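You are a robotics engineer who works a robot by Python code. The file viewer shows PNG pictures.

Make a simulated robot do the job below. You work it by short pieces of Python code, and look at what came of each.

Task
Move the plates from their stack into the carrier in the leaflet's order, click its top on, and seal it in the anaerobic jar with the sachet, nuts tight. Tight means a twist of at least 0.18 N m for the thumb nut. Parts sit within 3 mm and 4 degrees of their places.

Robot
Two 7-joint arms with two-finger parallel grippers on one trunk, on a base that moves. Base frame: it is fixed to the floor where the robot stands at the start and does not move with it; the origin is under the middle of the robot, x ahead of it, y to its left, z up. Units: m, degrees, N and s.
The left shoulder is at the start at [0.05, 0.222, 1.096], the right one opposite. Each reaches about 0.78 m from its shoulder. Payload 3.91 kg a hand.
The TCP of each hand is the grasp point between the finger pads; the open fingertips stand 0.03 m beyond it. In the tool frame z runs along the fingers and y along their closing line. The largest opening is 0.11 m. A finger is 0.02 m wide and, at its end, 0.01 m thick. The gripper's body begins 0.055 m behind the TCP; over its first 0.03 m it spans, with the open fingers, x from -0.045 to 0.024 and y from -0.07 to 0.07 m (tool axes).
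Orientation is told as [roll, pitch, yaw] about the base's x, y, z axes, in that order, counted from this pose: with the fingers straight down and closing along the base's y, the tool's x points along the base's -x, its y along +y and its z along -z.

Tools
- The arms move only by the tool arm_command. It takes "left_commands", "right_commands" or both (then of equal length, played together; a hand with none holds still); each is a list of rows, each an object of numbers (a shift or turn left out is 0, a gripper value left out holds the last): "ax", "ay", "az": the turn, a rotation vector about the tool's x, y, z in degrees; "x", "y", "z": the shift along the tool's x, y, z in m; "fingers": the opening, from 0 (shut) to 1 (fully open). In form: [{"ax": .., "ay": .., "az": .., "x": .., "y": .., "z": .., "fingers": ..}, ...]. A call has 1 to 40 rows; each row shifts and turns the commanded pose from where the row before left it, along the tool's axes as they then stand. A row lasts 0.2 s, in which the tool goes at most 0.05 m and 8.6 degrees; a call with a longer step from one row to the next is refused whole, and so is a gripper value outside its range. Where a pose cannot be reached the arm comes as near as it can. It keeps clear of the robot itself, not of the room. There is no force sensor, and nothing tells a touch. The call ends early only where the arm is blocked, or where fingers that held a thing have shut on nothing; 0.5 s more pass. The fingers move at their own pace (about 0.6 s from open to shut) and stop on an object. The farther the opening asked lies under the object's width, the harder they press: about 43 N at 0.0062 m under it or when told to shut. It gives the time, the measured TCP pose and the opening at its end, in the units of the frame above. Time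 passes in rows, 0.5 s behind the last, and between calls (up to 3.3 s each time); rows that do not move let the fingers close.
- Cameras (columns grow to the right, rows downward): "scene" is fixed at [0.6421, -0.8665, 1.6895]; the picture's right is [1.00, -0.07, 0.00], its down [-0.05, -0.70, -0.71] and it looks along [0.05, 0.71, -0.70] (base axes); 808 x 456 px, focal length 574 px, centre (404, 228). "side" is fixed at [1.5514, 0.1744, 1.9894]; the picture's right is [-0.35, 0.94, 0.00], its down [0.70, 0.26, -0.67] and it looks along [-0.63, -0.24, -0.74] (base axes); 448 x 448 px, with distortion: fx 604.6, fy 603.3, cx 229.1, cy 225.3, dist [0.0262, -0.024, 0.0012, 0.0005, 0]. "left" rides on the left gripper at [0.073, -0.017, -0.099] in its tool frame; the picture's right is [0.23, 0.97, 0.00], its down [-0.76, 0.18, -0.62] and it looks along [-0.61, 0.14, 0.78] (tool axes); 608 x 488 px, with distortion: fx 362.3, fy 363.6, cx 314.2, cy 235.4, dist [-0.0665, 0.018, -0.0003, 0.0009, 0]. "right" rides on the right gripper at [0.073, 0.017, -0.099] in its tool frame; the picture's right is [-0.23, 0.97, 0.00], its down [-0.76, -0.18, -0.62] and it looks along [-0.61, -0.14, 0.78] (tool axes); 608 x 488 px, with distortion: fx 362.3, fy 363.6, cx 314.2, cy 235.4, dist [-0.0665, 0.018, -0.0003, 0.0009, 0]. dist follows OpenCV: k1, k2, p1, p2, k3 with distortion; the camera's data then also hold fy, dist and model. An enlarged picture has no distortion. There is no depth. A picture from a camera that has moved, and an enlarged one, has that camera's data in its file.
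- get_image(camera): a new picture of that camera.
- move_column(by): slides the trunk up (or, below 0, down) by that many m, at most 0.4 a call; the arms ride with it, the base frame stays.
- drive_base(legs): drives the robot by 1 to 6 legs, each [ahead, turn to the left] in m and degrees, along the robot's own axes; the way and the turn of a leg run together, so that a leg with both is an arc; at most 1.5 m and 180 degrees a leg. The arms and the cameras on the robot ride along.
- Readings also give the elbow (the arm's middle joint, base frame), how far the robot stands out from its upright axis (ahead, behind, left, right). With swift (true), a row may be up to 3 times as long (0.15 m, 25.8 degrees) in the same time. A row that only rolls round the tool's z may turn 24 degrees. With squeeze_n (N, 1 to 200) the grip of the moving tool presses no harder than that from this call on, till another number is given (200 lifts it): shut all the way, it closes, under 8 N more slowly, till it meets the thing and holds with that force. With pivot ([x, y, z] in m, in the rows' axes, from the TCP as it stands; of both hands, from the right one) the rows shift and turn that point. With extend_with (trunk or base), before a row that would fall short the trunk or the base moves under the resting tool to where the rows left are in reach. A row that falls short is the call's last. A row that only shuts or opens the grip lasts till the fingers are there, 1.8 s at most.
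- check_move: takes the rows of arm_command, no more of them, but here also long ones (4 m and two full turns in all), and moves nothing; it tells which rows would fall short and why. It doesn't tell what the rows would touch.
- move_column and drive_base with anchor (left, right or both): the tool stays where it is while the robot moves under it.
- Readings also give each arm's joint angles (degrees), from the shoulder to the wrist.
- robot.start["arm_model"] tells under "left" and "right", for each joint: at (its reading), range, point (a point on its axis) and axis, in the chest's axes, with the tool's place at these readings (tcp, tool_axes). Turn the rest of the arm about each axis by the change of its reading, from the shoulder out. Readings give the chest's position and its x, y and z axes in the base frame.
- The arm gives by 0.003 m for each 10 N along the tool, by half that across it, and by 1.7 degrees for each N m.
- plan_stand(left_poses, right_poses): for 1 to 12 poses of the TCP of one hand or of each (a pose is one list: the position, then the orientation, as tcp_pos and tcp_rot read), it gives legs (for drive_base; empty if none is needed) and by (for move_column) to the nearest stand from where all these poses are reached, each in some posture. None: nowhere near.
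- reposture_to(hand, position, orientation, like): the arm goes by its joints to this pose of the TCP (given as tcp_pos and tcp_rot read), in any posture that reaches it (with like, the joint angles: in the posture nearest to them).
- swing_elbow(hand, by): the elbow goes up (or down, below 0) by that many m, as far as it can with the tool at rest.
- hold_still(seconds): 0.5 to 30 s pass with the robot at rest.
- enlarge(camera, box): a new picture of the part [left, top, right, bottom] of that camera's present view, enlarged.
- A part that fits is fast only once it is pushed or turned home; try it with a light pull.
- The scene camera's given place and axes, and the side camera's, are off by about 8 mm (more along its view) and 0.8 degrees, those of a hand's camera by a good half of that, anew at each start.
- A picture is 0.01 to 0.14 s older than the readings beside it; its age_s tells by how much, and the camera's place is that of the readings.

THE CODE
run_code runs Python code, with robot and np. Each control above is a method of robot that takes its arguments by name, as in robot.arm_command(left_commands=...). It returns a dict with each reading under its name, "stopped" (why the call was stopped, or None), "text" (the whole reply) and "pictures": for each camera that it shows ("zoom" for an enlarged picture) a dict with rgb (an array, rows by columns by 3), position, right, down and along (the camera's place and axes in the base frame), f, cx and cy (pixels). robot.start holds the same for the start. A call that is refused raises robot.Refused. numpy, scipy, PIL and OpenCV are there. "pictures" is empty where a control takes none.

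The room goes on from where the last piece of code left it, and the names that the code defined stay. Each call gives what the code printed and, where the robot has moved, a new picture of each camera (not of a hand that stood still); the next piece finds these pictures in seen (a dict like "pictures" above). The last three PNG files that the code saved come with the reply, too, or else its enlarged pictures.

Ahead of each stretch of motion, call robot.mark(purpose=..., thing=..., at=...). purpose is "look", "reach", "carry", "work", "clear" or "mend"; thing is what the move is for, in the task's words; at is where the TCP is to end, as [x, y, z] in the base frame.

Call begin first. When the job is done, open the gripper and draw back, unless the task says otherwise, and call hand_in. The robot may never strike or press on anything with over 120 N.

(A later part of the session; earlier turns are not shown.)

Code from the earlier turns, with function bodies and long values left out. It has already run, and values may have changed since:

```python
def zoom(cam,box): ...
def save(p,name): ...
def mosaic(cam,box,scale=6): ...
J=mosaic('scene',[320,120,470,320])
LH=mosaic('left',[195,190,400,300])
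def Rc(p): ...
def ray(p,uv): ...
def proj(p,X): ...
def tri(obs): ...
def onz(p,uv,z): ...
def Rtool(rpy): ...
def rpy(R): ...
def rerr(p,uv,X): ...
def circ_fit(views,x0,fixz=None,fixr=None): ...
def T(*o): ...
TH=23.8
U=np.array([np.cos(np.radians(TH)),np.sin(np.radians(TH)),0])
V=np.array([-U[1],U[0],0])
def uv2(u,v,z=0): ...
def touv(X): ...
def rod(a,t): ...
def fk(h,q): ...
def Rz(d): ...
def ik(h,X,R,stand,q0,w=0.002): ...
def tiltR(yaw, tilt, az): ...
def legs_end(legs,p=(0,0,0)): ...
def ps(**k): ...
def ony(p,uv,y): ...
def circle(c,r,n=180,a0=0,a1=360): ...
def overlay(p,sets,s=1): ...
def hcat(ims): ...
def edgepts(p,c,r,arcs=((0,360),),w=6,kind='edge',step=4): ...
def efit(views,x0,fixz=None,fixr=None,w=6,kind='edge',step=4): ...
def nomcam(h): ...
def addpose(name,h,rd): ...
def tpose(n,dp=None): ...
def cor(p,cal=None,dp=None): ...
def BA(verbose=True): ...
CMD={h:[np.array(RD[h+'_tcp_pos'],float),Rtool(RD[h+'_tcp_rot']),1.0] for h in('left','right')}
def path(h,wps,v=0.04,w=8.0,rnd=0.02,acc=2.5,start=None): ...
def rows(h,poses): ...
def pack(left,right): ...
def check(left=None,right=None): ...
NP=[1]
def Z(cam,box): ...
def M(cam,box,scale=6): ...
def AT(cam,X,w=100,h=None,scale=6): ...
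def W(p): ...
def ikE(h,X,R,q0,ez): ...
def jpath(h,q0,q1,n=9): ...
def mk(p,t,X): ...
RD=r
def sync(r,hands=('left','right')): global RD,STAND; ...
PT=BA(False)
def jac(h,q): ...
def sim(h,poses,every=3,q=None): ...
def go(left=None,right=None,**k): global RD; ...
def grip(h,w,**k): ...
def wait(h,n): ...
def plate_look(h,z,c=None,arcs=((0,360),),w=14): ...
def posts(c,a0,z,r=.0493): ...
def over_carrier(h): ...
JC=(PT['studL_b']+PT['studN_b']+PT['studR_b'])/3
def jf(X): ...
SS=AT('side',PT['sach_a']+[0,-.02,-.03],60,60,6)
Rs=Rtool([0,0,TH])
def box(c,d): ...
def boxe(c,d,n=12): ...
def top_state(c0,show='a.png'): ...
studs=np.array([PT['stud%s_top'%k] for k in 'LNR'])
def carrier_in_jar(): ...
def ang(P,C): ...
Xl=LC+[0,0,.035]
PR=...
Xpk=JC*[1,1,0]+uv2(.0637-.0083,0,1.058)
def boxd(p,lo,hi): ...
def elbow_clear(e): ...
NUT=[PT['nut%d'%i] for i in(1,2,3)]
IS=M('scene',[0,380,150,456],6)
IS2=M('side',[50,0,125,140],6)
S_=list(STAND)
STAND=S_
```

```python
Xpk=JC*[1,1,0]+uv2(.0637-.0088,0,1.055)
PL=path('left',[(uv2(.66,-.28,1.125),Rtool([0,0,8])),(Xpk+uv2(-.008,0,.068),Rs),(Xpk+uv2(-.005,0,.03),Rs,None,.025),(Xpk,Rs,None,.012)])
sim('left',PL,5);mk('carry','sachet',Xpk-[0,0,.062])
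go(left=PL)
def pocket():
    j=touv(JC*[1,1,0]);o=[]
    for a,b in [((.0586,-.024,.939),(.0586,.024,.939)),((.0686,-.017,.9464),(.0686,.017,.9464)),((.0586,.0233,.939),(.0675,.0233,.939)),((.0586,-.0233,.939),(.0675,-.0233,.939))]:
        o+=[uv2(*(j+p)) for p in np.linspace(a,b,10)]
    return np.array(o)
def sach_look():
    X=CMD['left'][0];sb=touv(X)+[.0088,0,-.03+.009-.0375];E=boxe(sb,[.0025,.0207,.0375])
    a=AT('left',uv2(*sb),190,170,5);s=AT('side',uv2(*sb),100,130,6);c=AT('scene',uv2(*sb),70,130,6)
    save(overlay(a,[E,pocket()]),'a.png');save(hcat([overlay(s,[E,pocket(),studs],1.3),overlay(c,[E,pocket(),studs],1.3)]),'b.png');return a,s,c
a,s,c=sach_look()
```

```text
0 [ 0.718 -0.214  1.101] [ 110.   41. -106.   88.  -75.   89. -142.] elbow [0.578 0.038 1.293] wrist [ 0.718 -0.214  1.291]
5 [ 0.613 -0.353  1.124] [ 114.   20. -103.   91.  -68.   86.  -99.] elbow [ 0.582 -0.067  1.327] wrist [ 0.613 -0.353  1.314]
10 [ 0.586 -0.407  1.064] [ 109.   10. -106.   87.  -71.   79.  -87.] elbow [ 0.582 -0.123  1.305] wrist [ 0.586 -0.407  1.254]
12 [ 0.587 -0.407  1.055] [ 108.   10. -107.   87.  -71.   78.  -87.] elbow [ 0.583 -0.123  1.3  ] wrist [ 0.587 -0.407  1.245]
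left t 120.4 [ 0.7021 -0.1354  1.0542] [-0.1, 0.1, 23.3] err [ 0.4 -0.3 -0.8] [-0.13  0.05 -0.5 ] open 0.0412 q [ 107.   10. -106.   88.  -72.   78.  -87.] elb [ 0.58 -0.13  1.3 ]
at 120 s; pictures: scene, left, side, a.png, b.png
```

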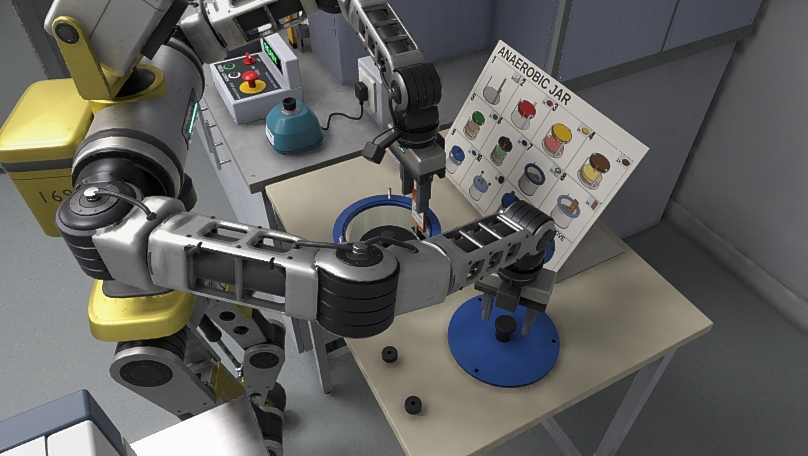

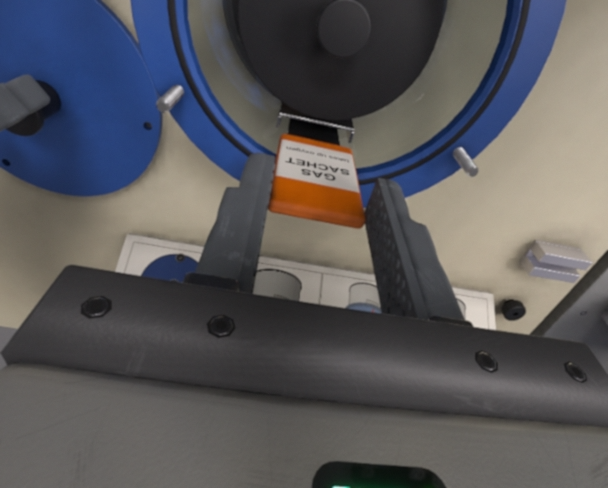

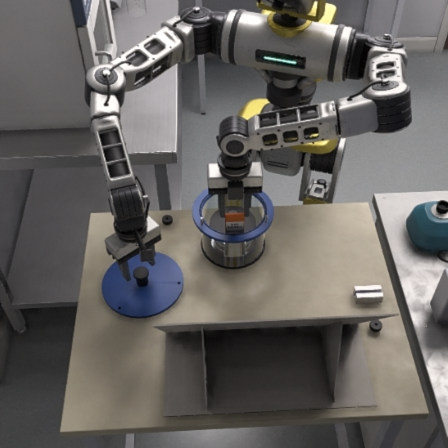

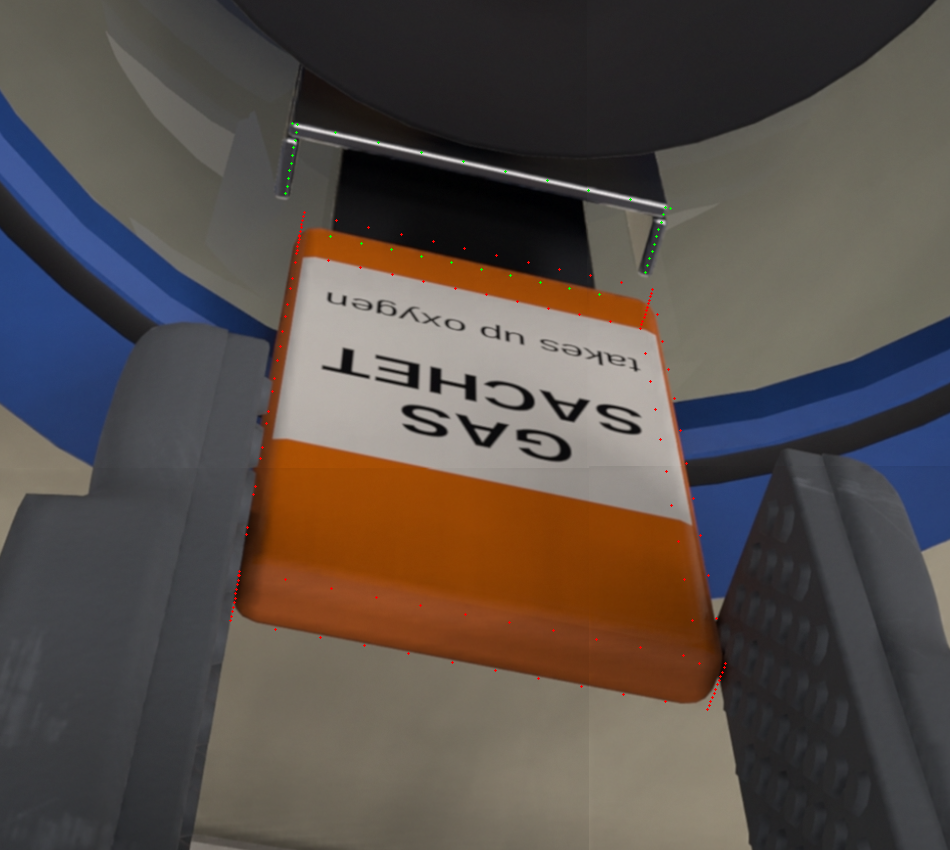

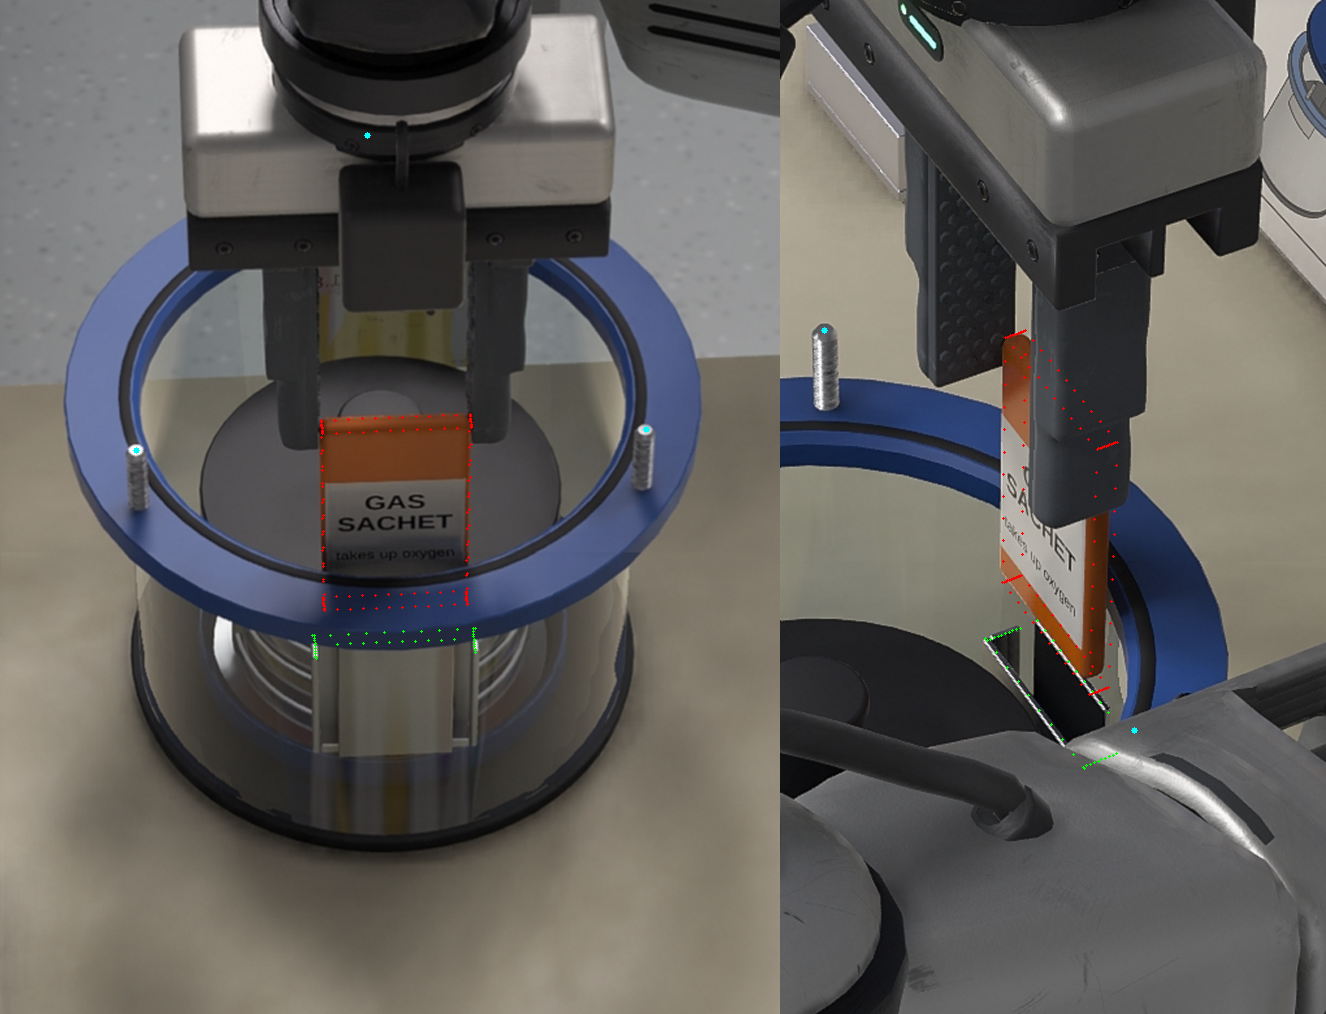

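```python
Rs2=Rtool([0,0,TH+.4])
X1=np.r_[Xpk[:2],1.025];X2=np.r_[Xpk[:2],1.012]+uv2(-.001,0);X3=np.r_[Xpk[:2],.991]+uv2(-.001,0)
mk('carry','sachet',X3)
go(left=path('left',[(X1,Rs2,None,.009),(X2,Rs2,None,.009),(X3,Rs2,None,.007)],acc=1.5))
a,s,c=sach_look()
```

```text
left t 122.7 [ 0.7009 -0.1361  0.9968] [0.0, -0.2, 23.9] err [ 0.2 -0.6  5.8] [ 0.08 -0.18 -0.3 ] open 0.0421 q [ 102.    9. -110.   87.  -78.   72.  -85.] elb [ 0.59 -0.13  1.27]
at 123 s; pictures: scene, left, side, a.png, b.png
```

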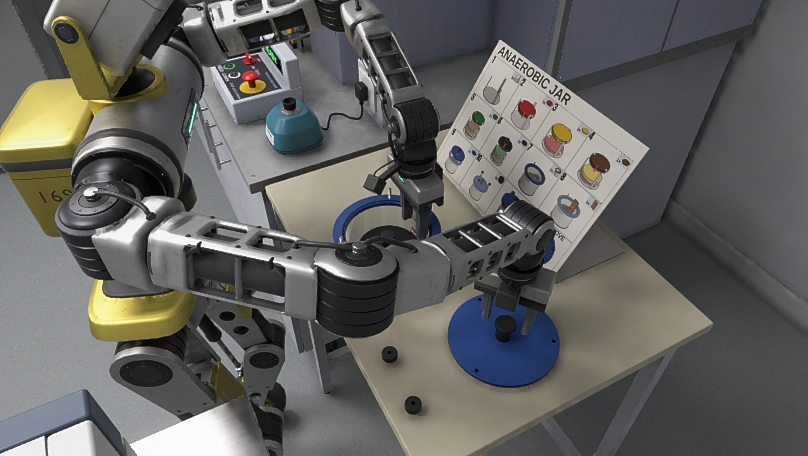

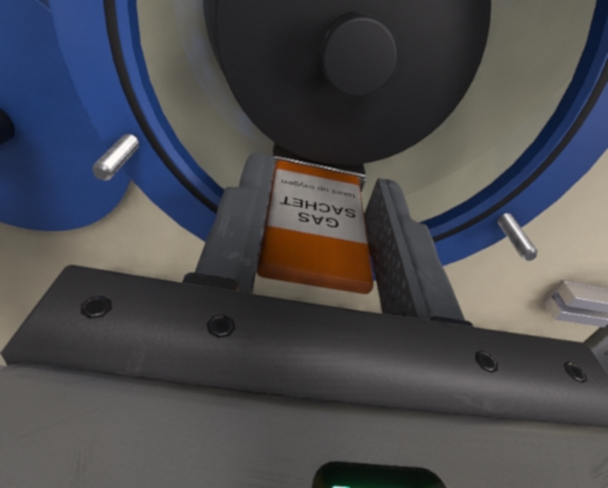

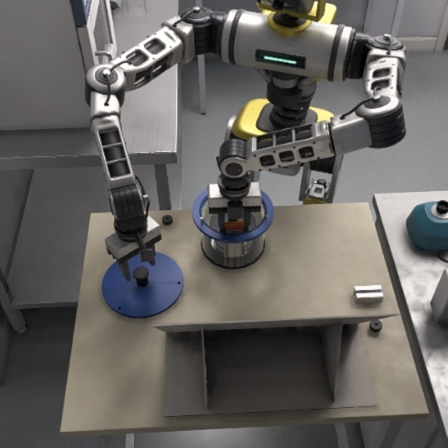

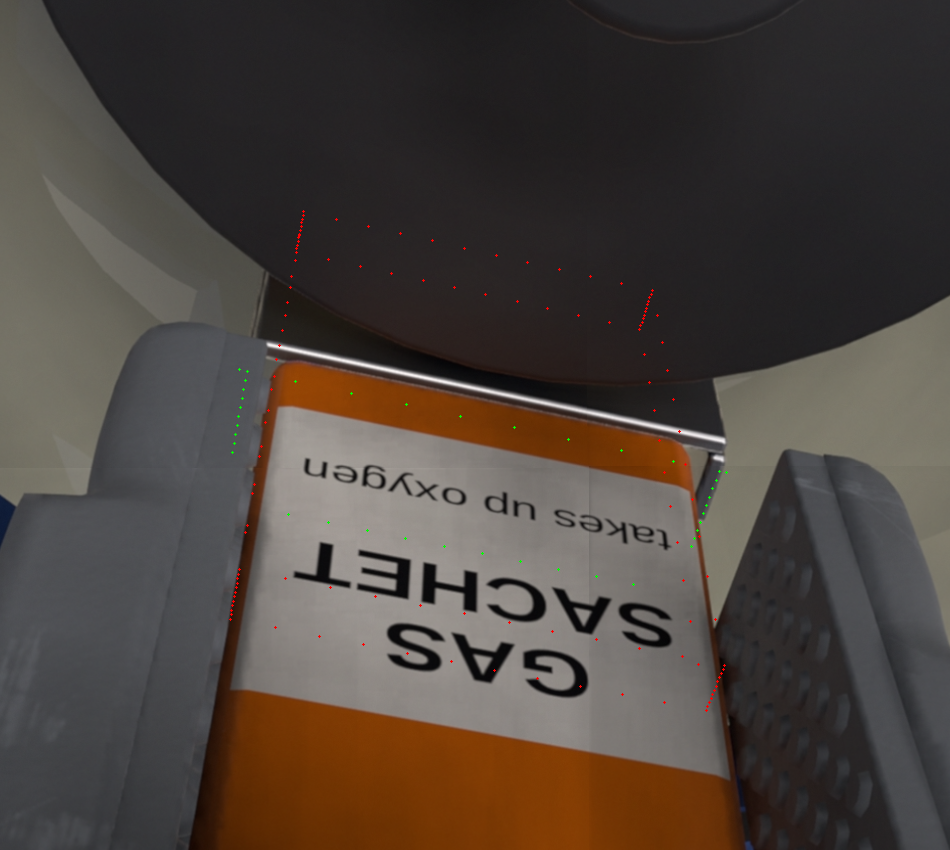

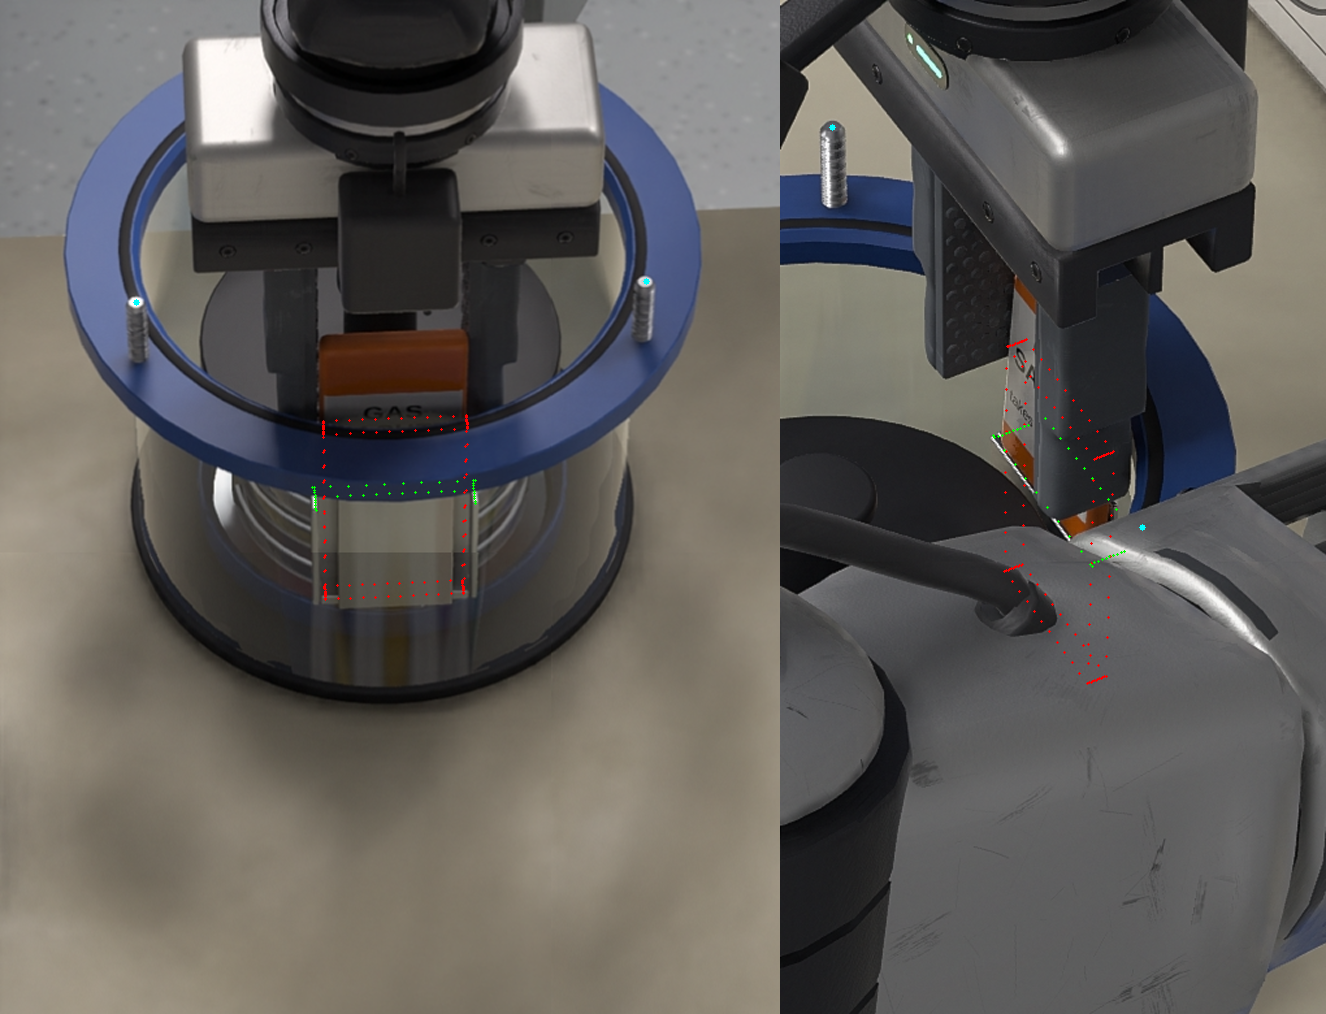

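```python
n='L'+str(NP[0]);addpose(n,'left',RD)
a=M('left',[230,120,410,310],6);s=AT('side',JC+uv2(.064,0,-.03),50,80,6);c=AT('scene',JC+uv2(.064,0,-.02),45,75,6)
save(overlay(a,[pocket()]),'a.png');save(hcat([overlay(s,[],2.2),overlay(c,[],2.2)]),'b.png')
```

```text
at 123 s; pictures: a.png, b.png
```

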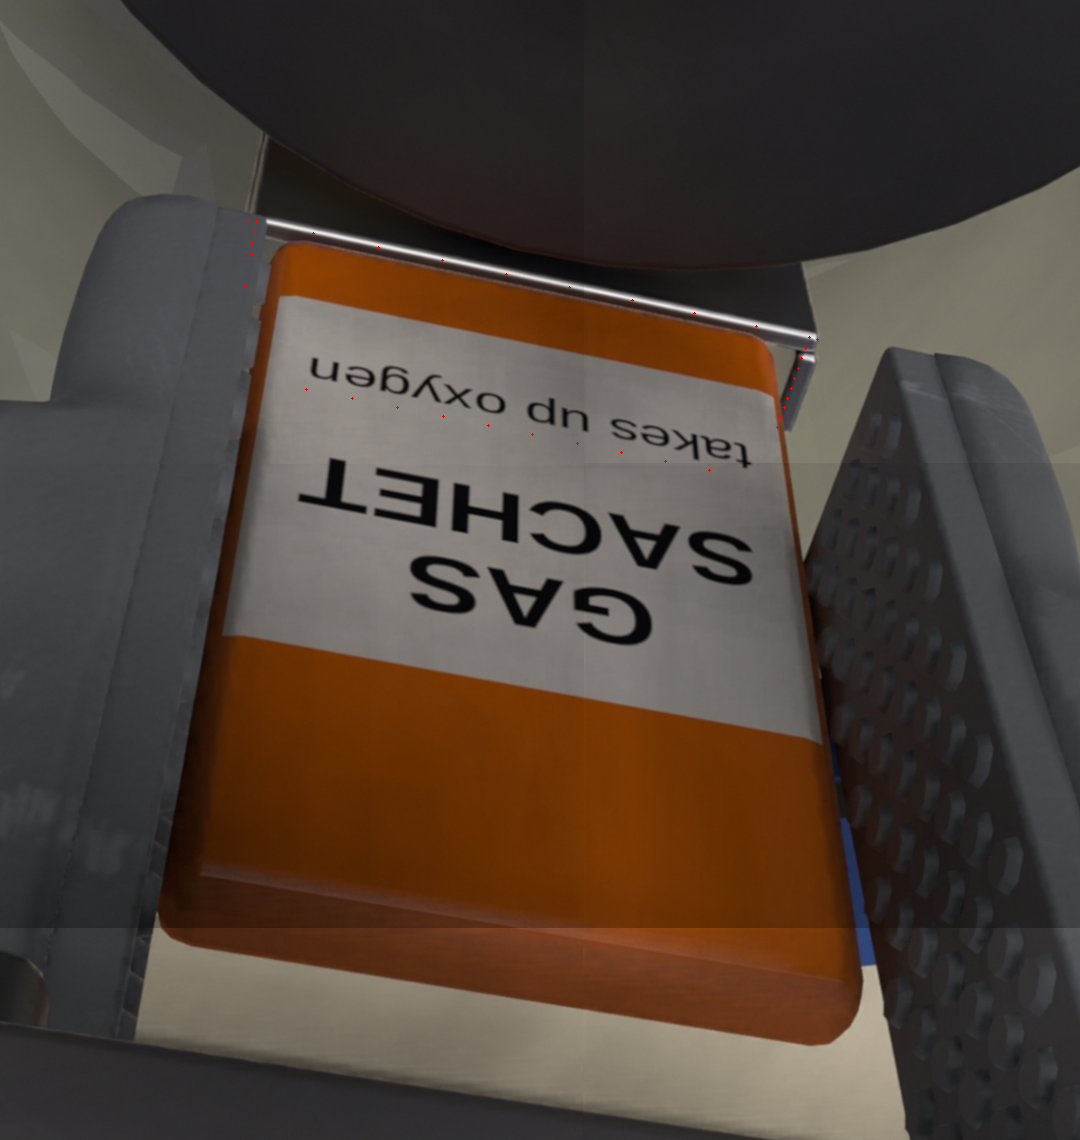

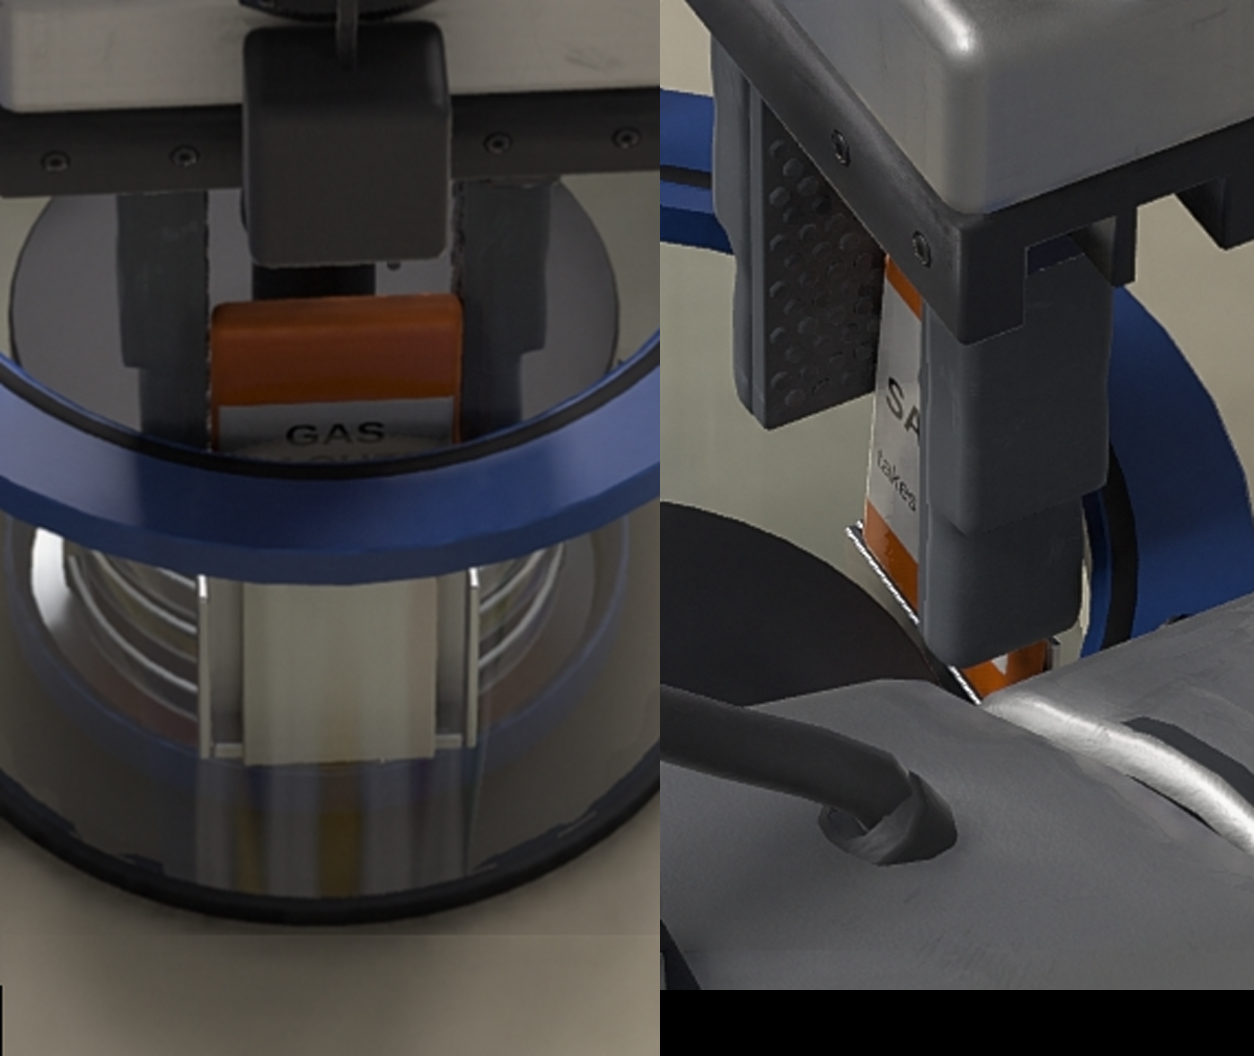

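```python
Lb,e1=T((a,(773,395)),(c,(92.7,226)));Lt,e2=T((a,(822,743)),(c,(101.8,128.6)));Rb2,e3=T((a,(279,295)),(c,(156,307.3)))
print(jf(Lb),e1,jf(Lt),e2,jf(Rb2),e3)
F1,e=T((a,(816,338)),(c,(85.5,240.5)));print('front wall corner',jf(F1),e)
print('tilt',np.degrees(np.arctan2(*(jf(Lt)-jf(Lb))[[0,2]])))
def onu(p,uv,u):
    o,d=ray(cor(p),uv);return o+d*(u-o@U)/(d@U)
X,e=T((J,(446,121)),(LH,(1085,349)));print('holder: label near face',touv(X),e)
print('near face other corner',touv(onu(LH,(917,371),X@U)))
for uv in((270/2,393/2),(479/2,385/2)): print('far face label at same z',touv(onz(cor(SS),uv,X[2])))
for uv in ((500,282),):
    for z in(.939,.941,.943): print('bottom silhouette',jf(onz(cor(a),uv,z)))
print('front wall inner edge',jf(onz(cor(a),(500,279),.939)),jf(onz(cor(a),(502,268),.939)),'side inner',jf(onz(cor(a),(789,390),.939)))
```

```text
[ 58.7  19.3 948.9] [0.4, 0.4] [ 61.6  19.4 988.4] [0.8, 0.8] [ 58.6 -20.5 949.7] [0.3, 0.3]
front wall corner [ 58.7  24.1 938.3] [0.2, 0.2]
tilt 4.198991982718318
holder: label near face [ 0.7065 -0.092   0.911 ] [0.8, 0.8]
near face other corner [ 0.7065 -0.1314  0.9115]
far face label at same z [ 0.7097 -0.1305  0.911 ]
far face label at same z [ 0.71   -0.0917  0.911 ]
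bottom silhouette [ 59.4  -3.  939. ]
bottom silhouette [ 58.4  -3.2 941. ]
bottom silhouette [ 57.4  -3.4 943. ]
front wall inner edge [ 59.2  -3.  939. ] [ 58.2  -3.1 939. ] side inner [ 63.8  23.2 939. ]
at 123 s; pictures: none, as the robot has not moved
```

```python
X4=np.r_[X3[:2],1.0005]
piv=JC*[1,1,0]+uv2(.063,0,.979)
Rt=rod(V,np.radians(-4.2))
X5=piv+Rt@(X4-piv)+uv2(.0006,0);R5=Rt@Rs2
print(jf(X5),touv(R5[:,2]))
mk('mend','sachet',X5)
go(left=path('left',[(X4,Rs2,None,.005),(X5,R5,None,.002)],w=2,acc=1))
def sach_look2():
    a=M('left',[230,120,410,310],5);s=AT('side',JC+uv2(.064,0,-.03),50,80,6);c=AT('scene',JC+uv2(.064,0,-.02),45,75,6)
    save(overlay(a,[pocket()]),'a.png');save(hcat([overlay(c,[],2),overlay(s,[],2)]),'b.png');return a,s,c
a,s,c=sach_look2()
```

```text
[ 52.9   0.  999.8] [ 0.0732  0.     -0.9973]
left t 124.1 [ 0.7004 -0.136   1.0011] [0.0, -4.0, 23.9] err [ 0.5 -0.1  1.3] [-0.05  0.19 -0.3 ] open 0.0419 q [ 104.    8. -112.   90.  -79.   71.  -81.] elb [ 0.59 -0.13  1.28]
at 124 s; pictures: scene, left, side, a.png, b.png
```

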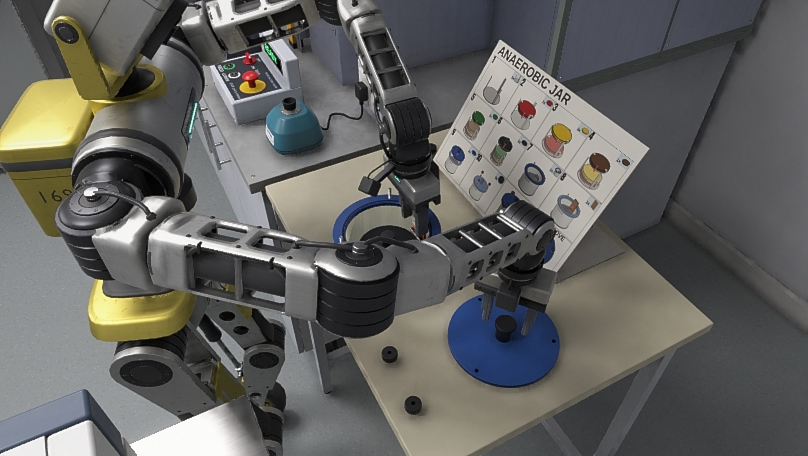

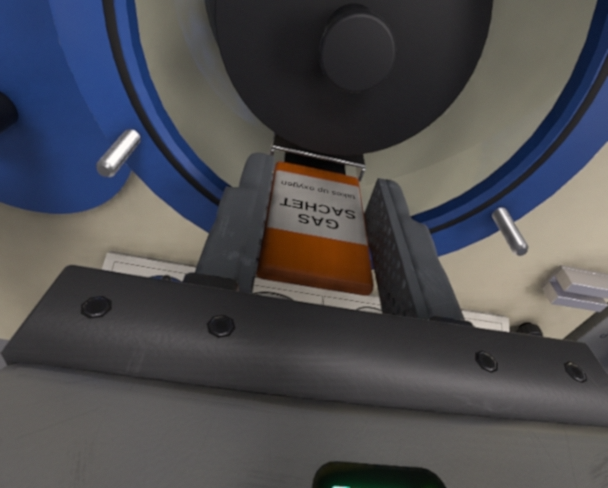

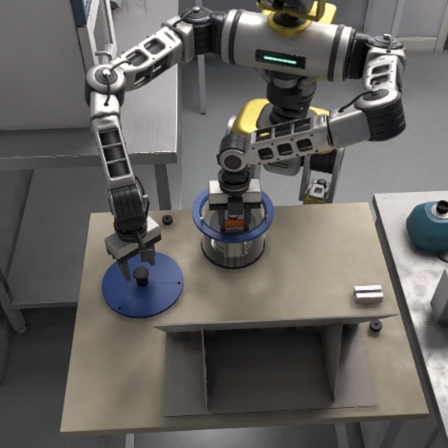

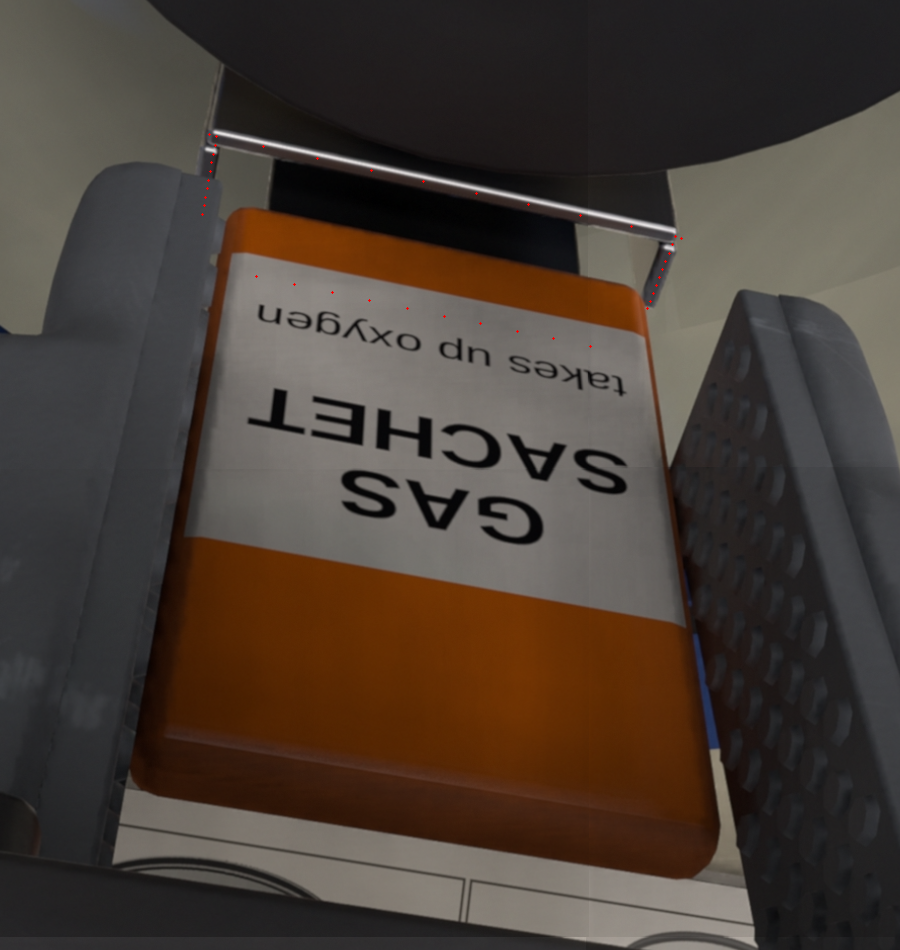

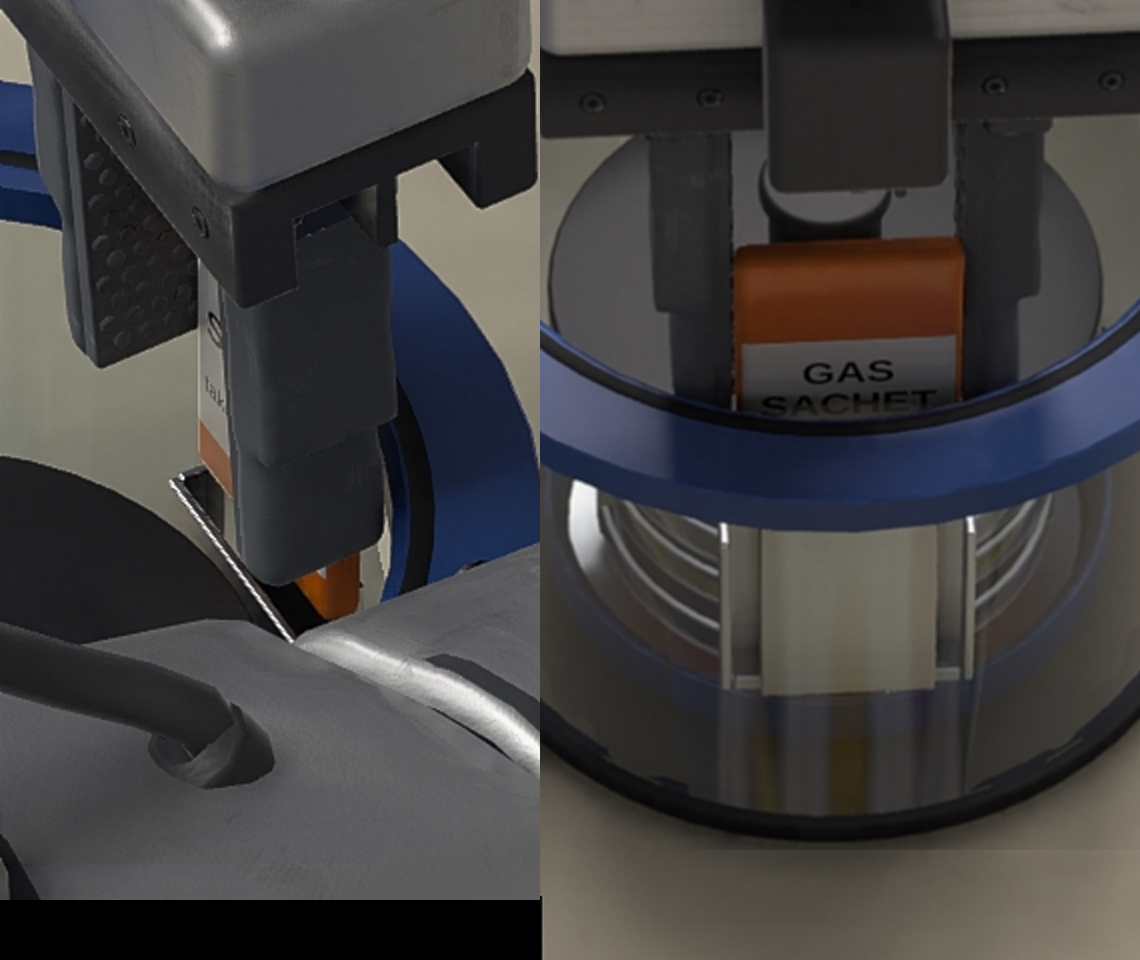

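```python
X6=X5+uv2(-.0005,0,-.011)
mk('carry','sachet',X5-[0,0,.027])
go(left=path('left',[(X6,R5,None,.004)],acc=1))
a,s,c=sach_look2()
```

```text
left t 125.1 [ 0.6991 -0.1359  0.9897] [-0.2, -4.5, 23.9] err [-0.3  0.2  0.9] [-0.03 -0.34 -0.31] open 0.0419 q [ 103.    8. -113.   91.  -81.   70.  -80.] elb [ 0.59 -0.14  1.28]
at 125 s; pictures: scene, left, side, a.png, b.png
```

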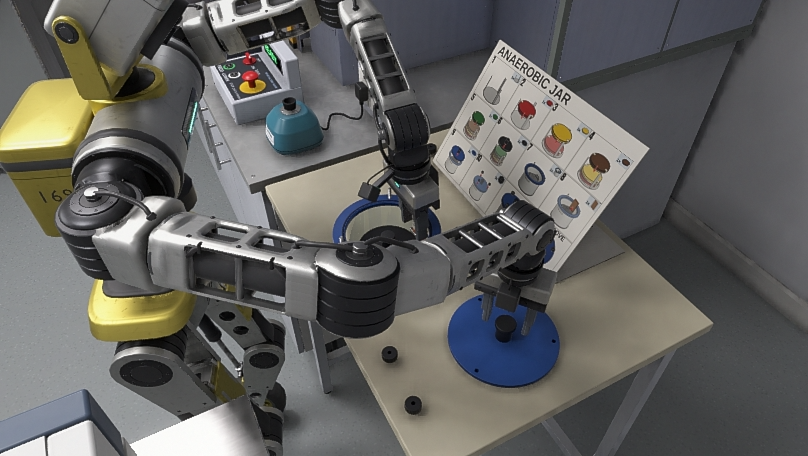

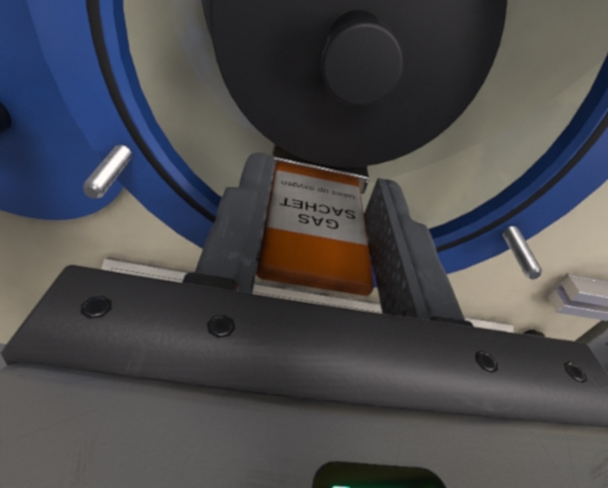

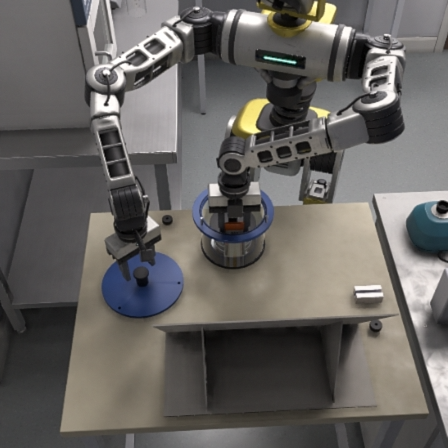

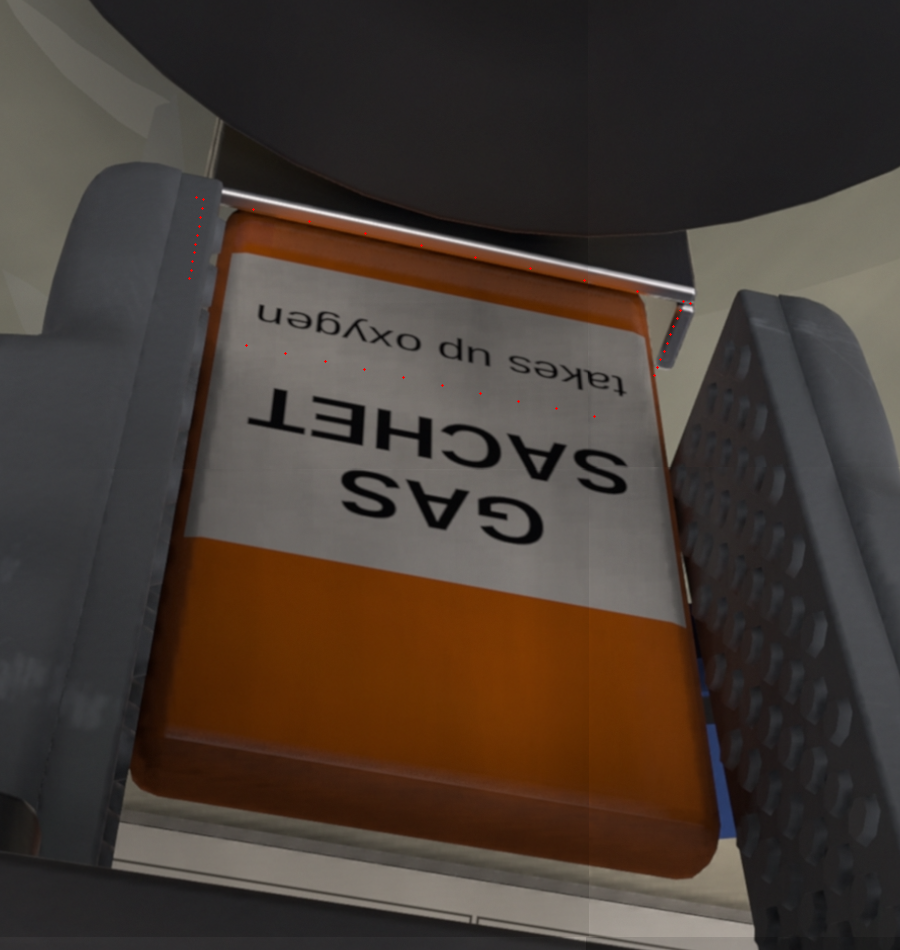

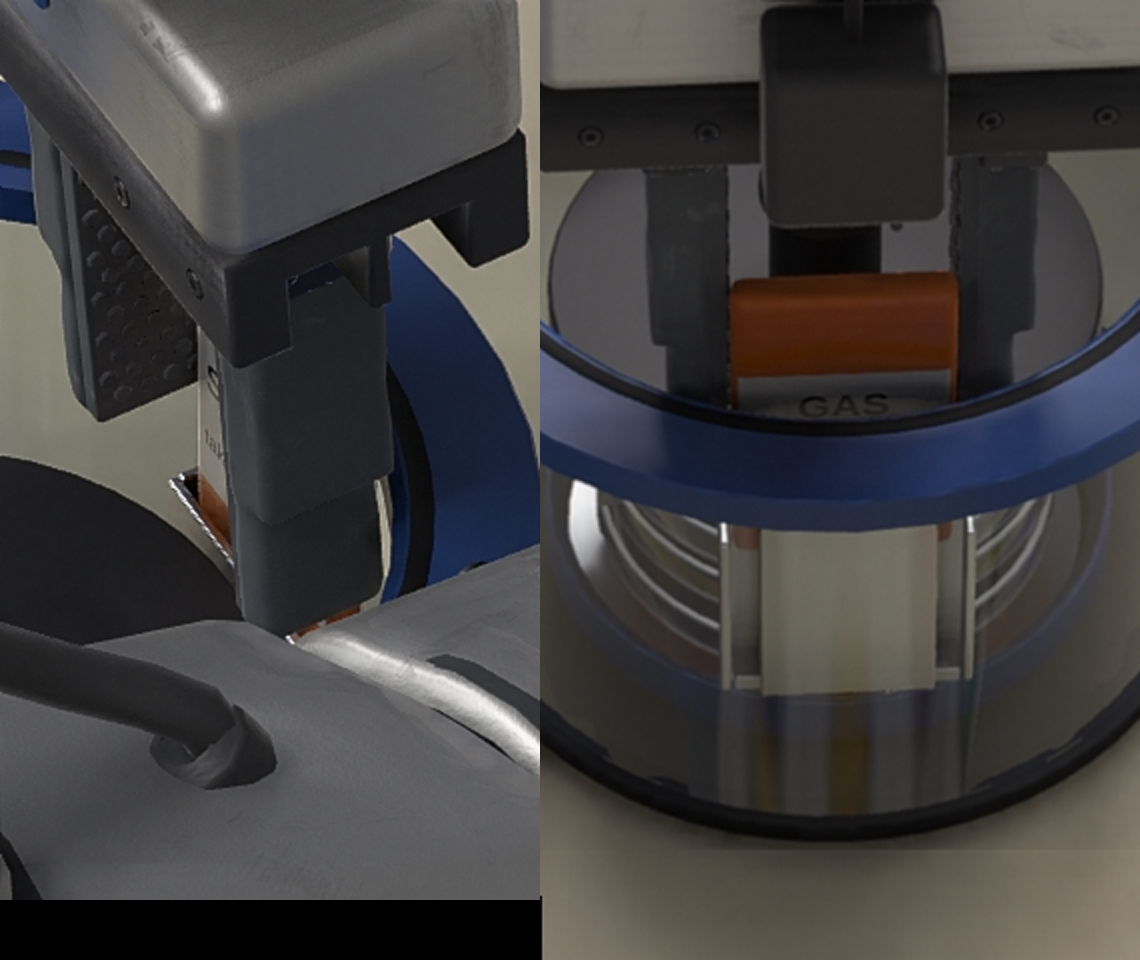

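```python
X7=X6+uv2(-.0016,.0003,-.016)
ok=go(left=path('left',[(X6+uv2(-.0013,.0003,-.005),R5,None,.004),(X7,R5,None,.004)],acc=1))
if ok and abs(RD['left_tcp_pos'][2]-X7[2])<.003:
    mk('clear','sachet',X7);grip('left',.046)
a,s,c=sach_look2()
```

```text
left t 126.6 [ 0.6979 -0.1373  0.9751] [-0.2, -4.7, 23.9] err [ 0.1 -0.8  2.3] [ 0.05 -0.53 -0.31] open 0.0419 q [ 102.    8. -114.   91.  -82.   68.  -80.] elb [ 0.59 -0.14  1.27]
left t 127.2 [ 0.6977 -0.1378  0.9736] [0.1, -4.2, 23.7] err [-0.1 -1.3  0.8] [ 0.12  0.05 -0.49] open 0.0458 q [ 102.    7. -114.   90.  -82.   68.  -80.] elb [ 0.59 -0.14  1.27]
at 127 s; pictures: scene, left, side, a.png, b.png
```

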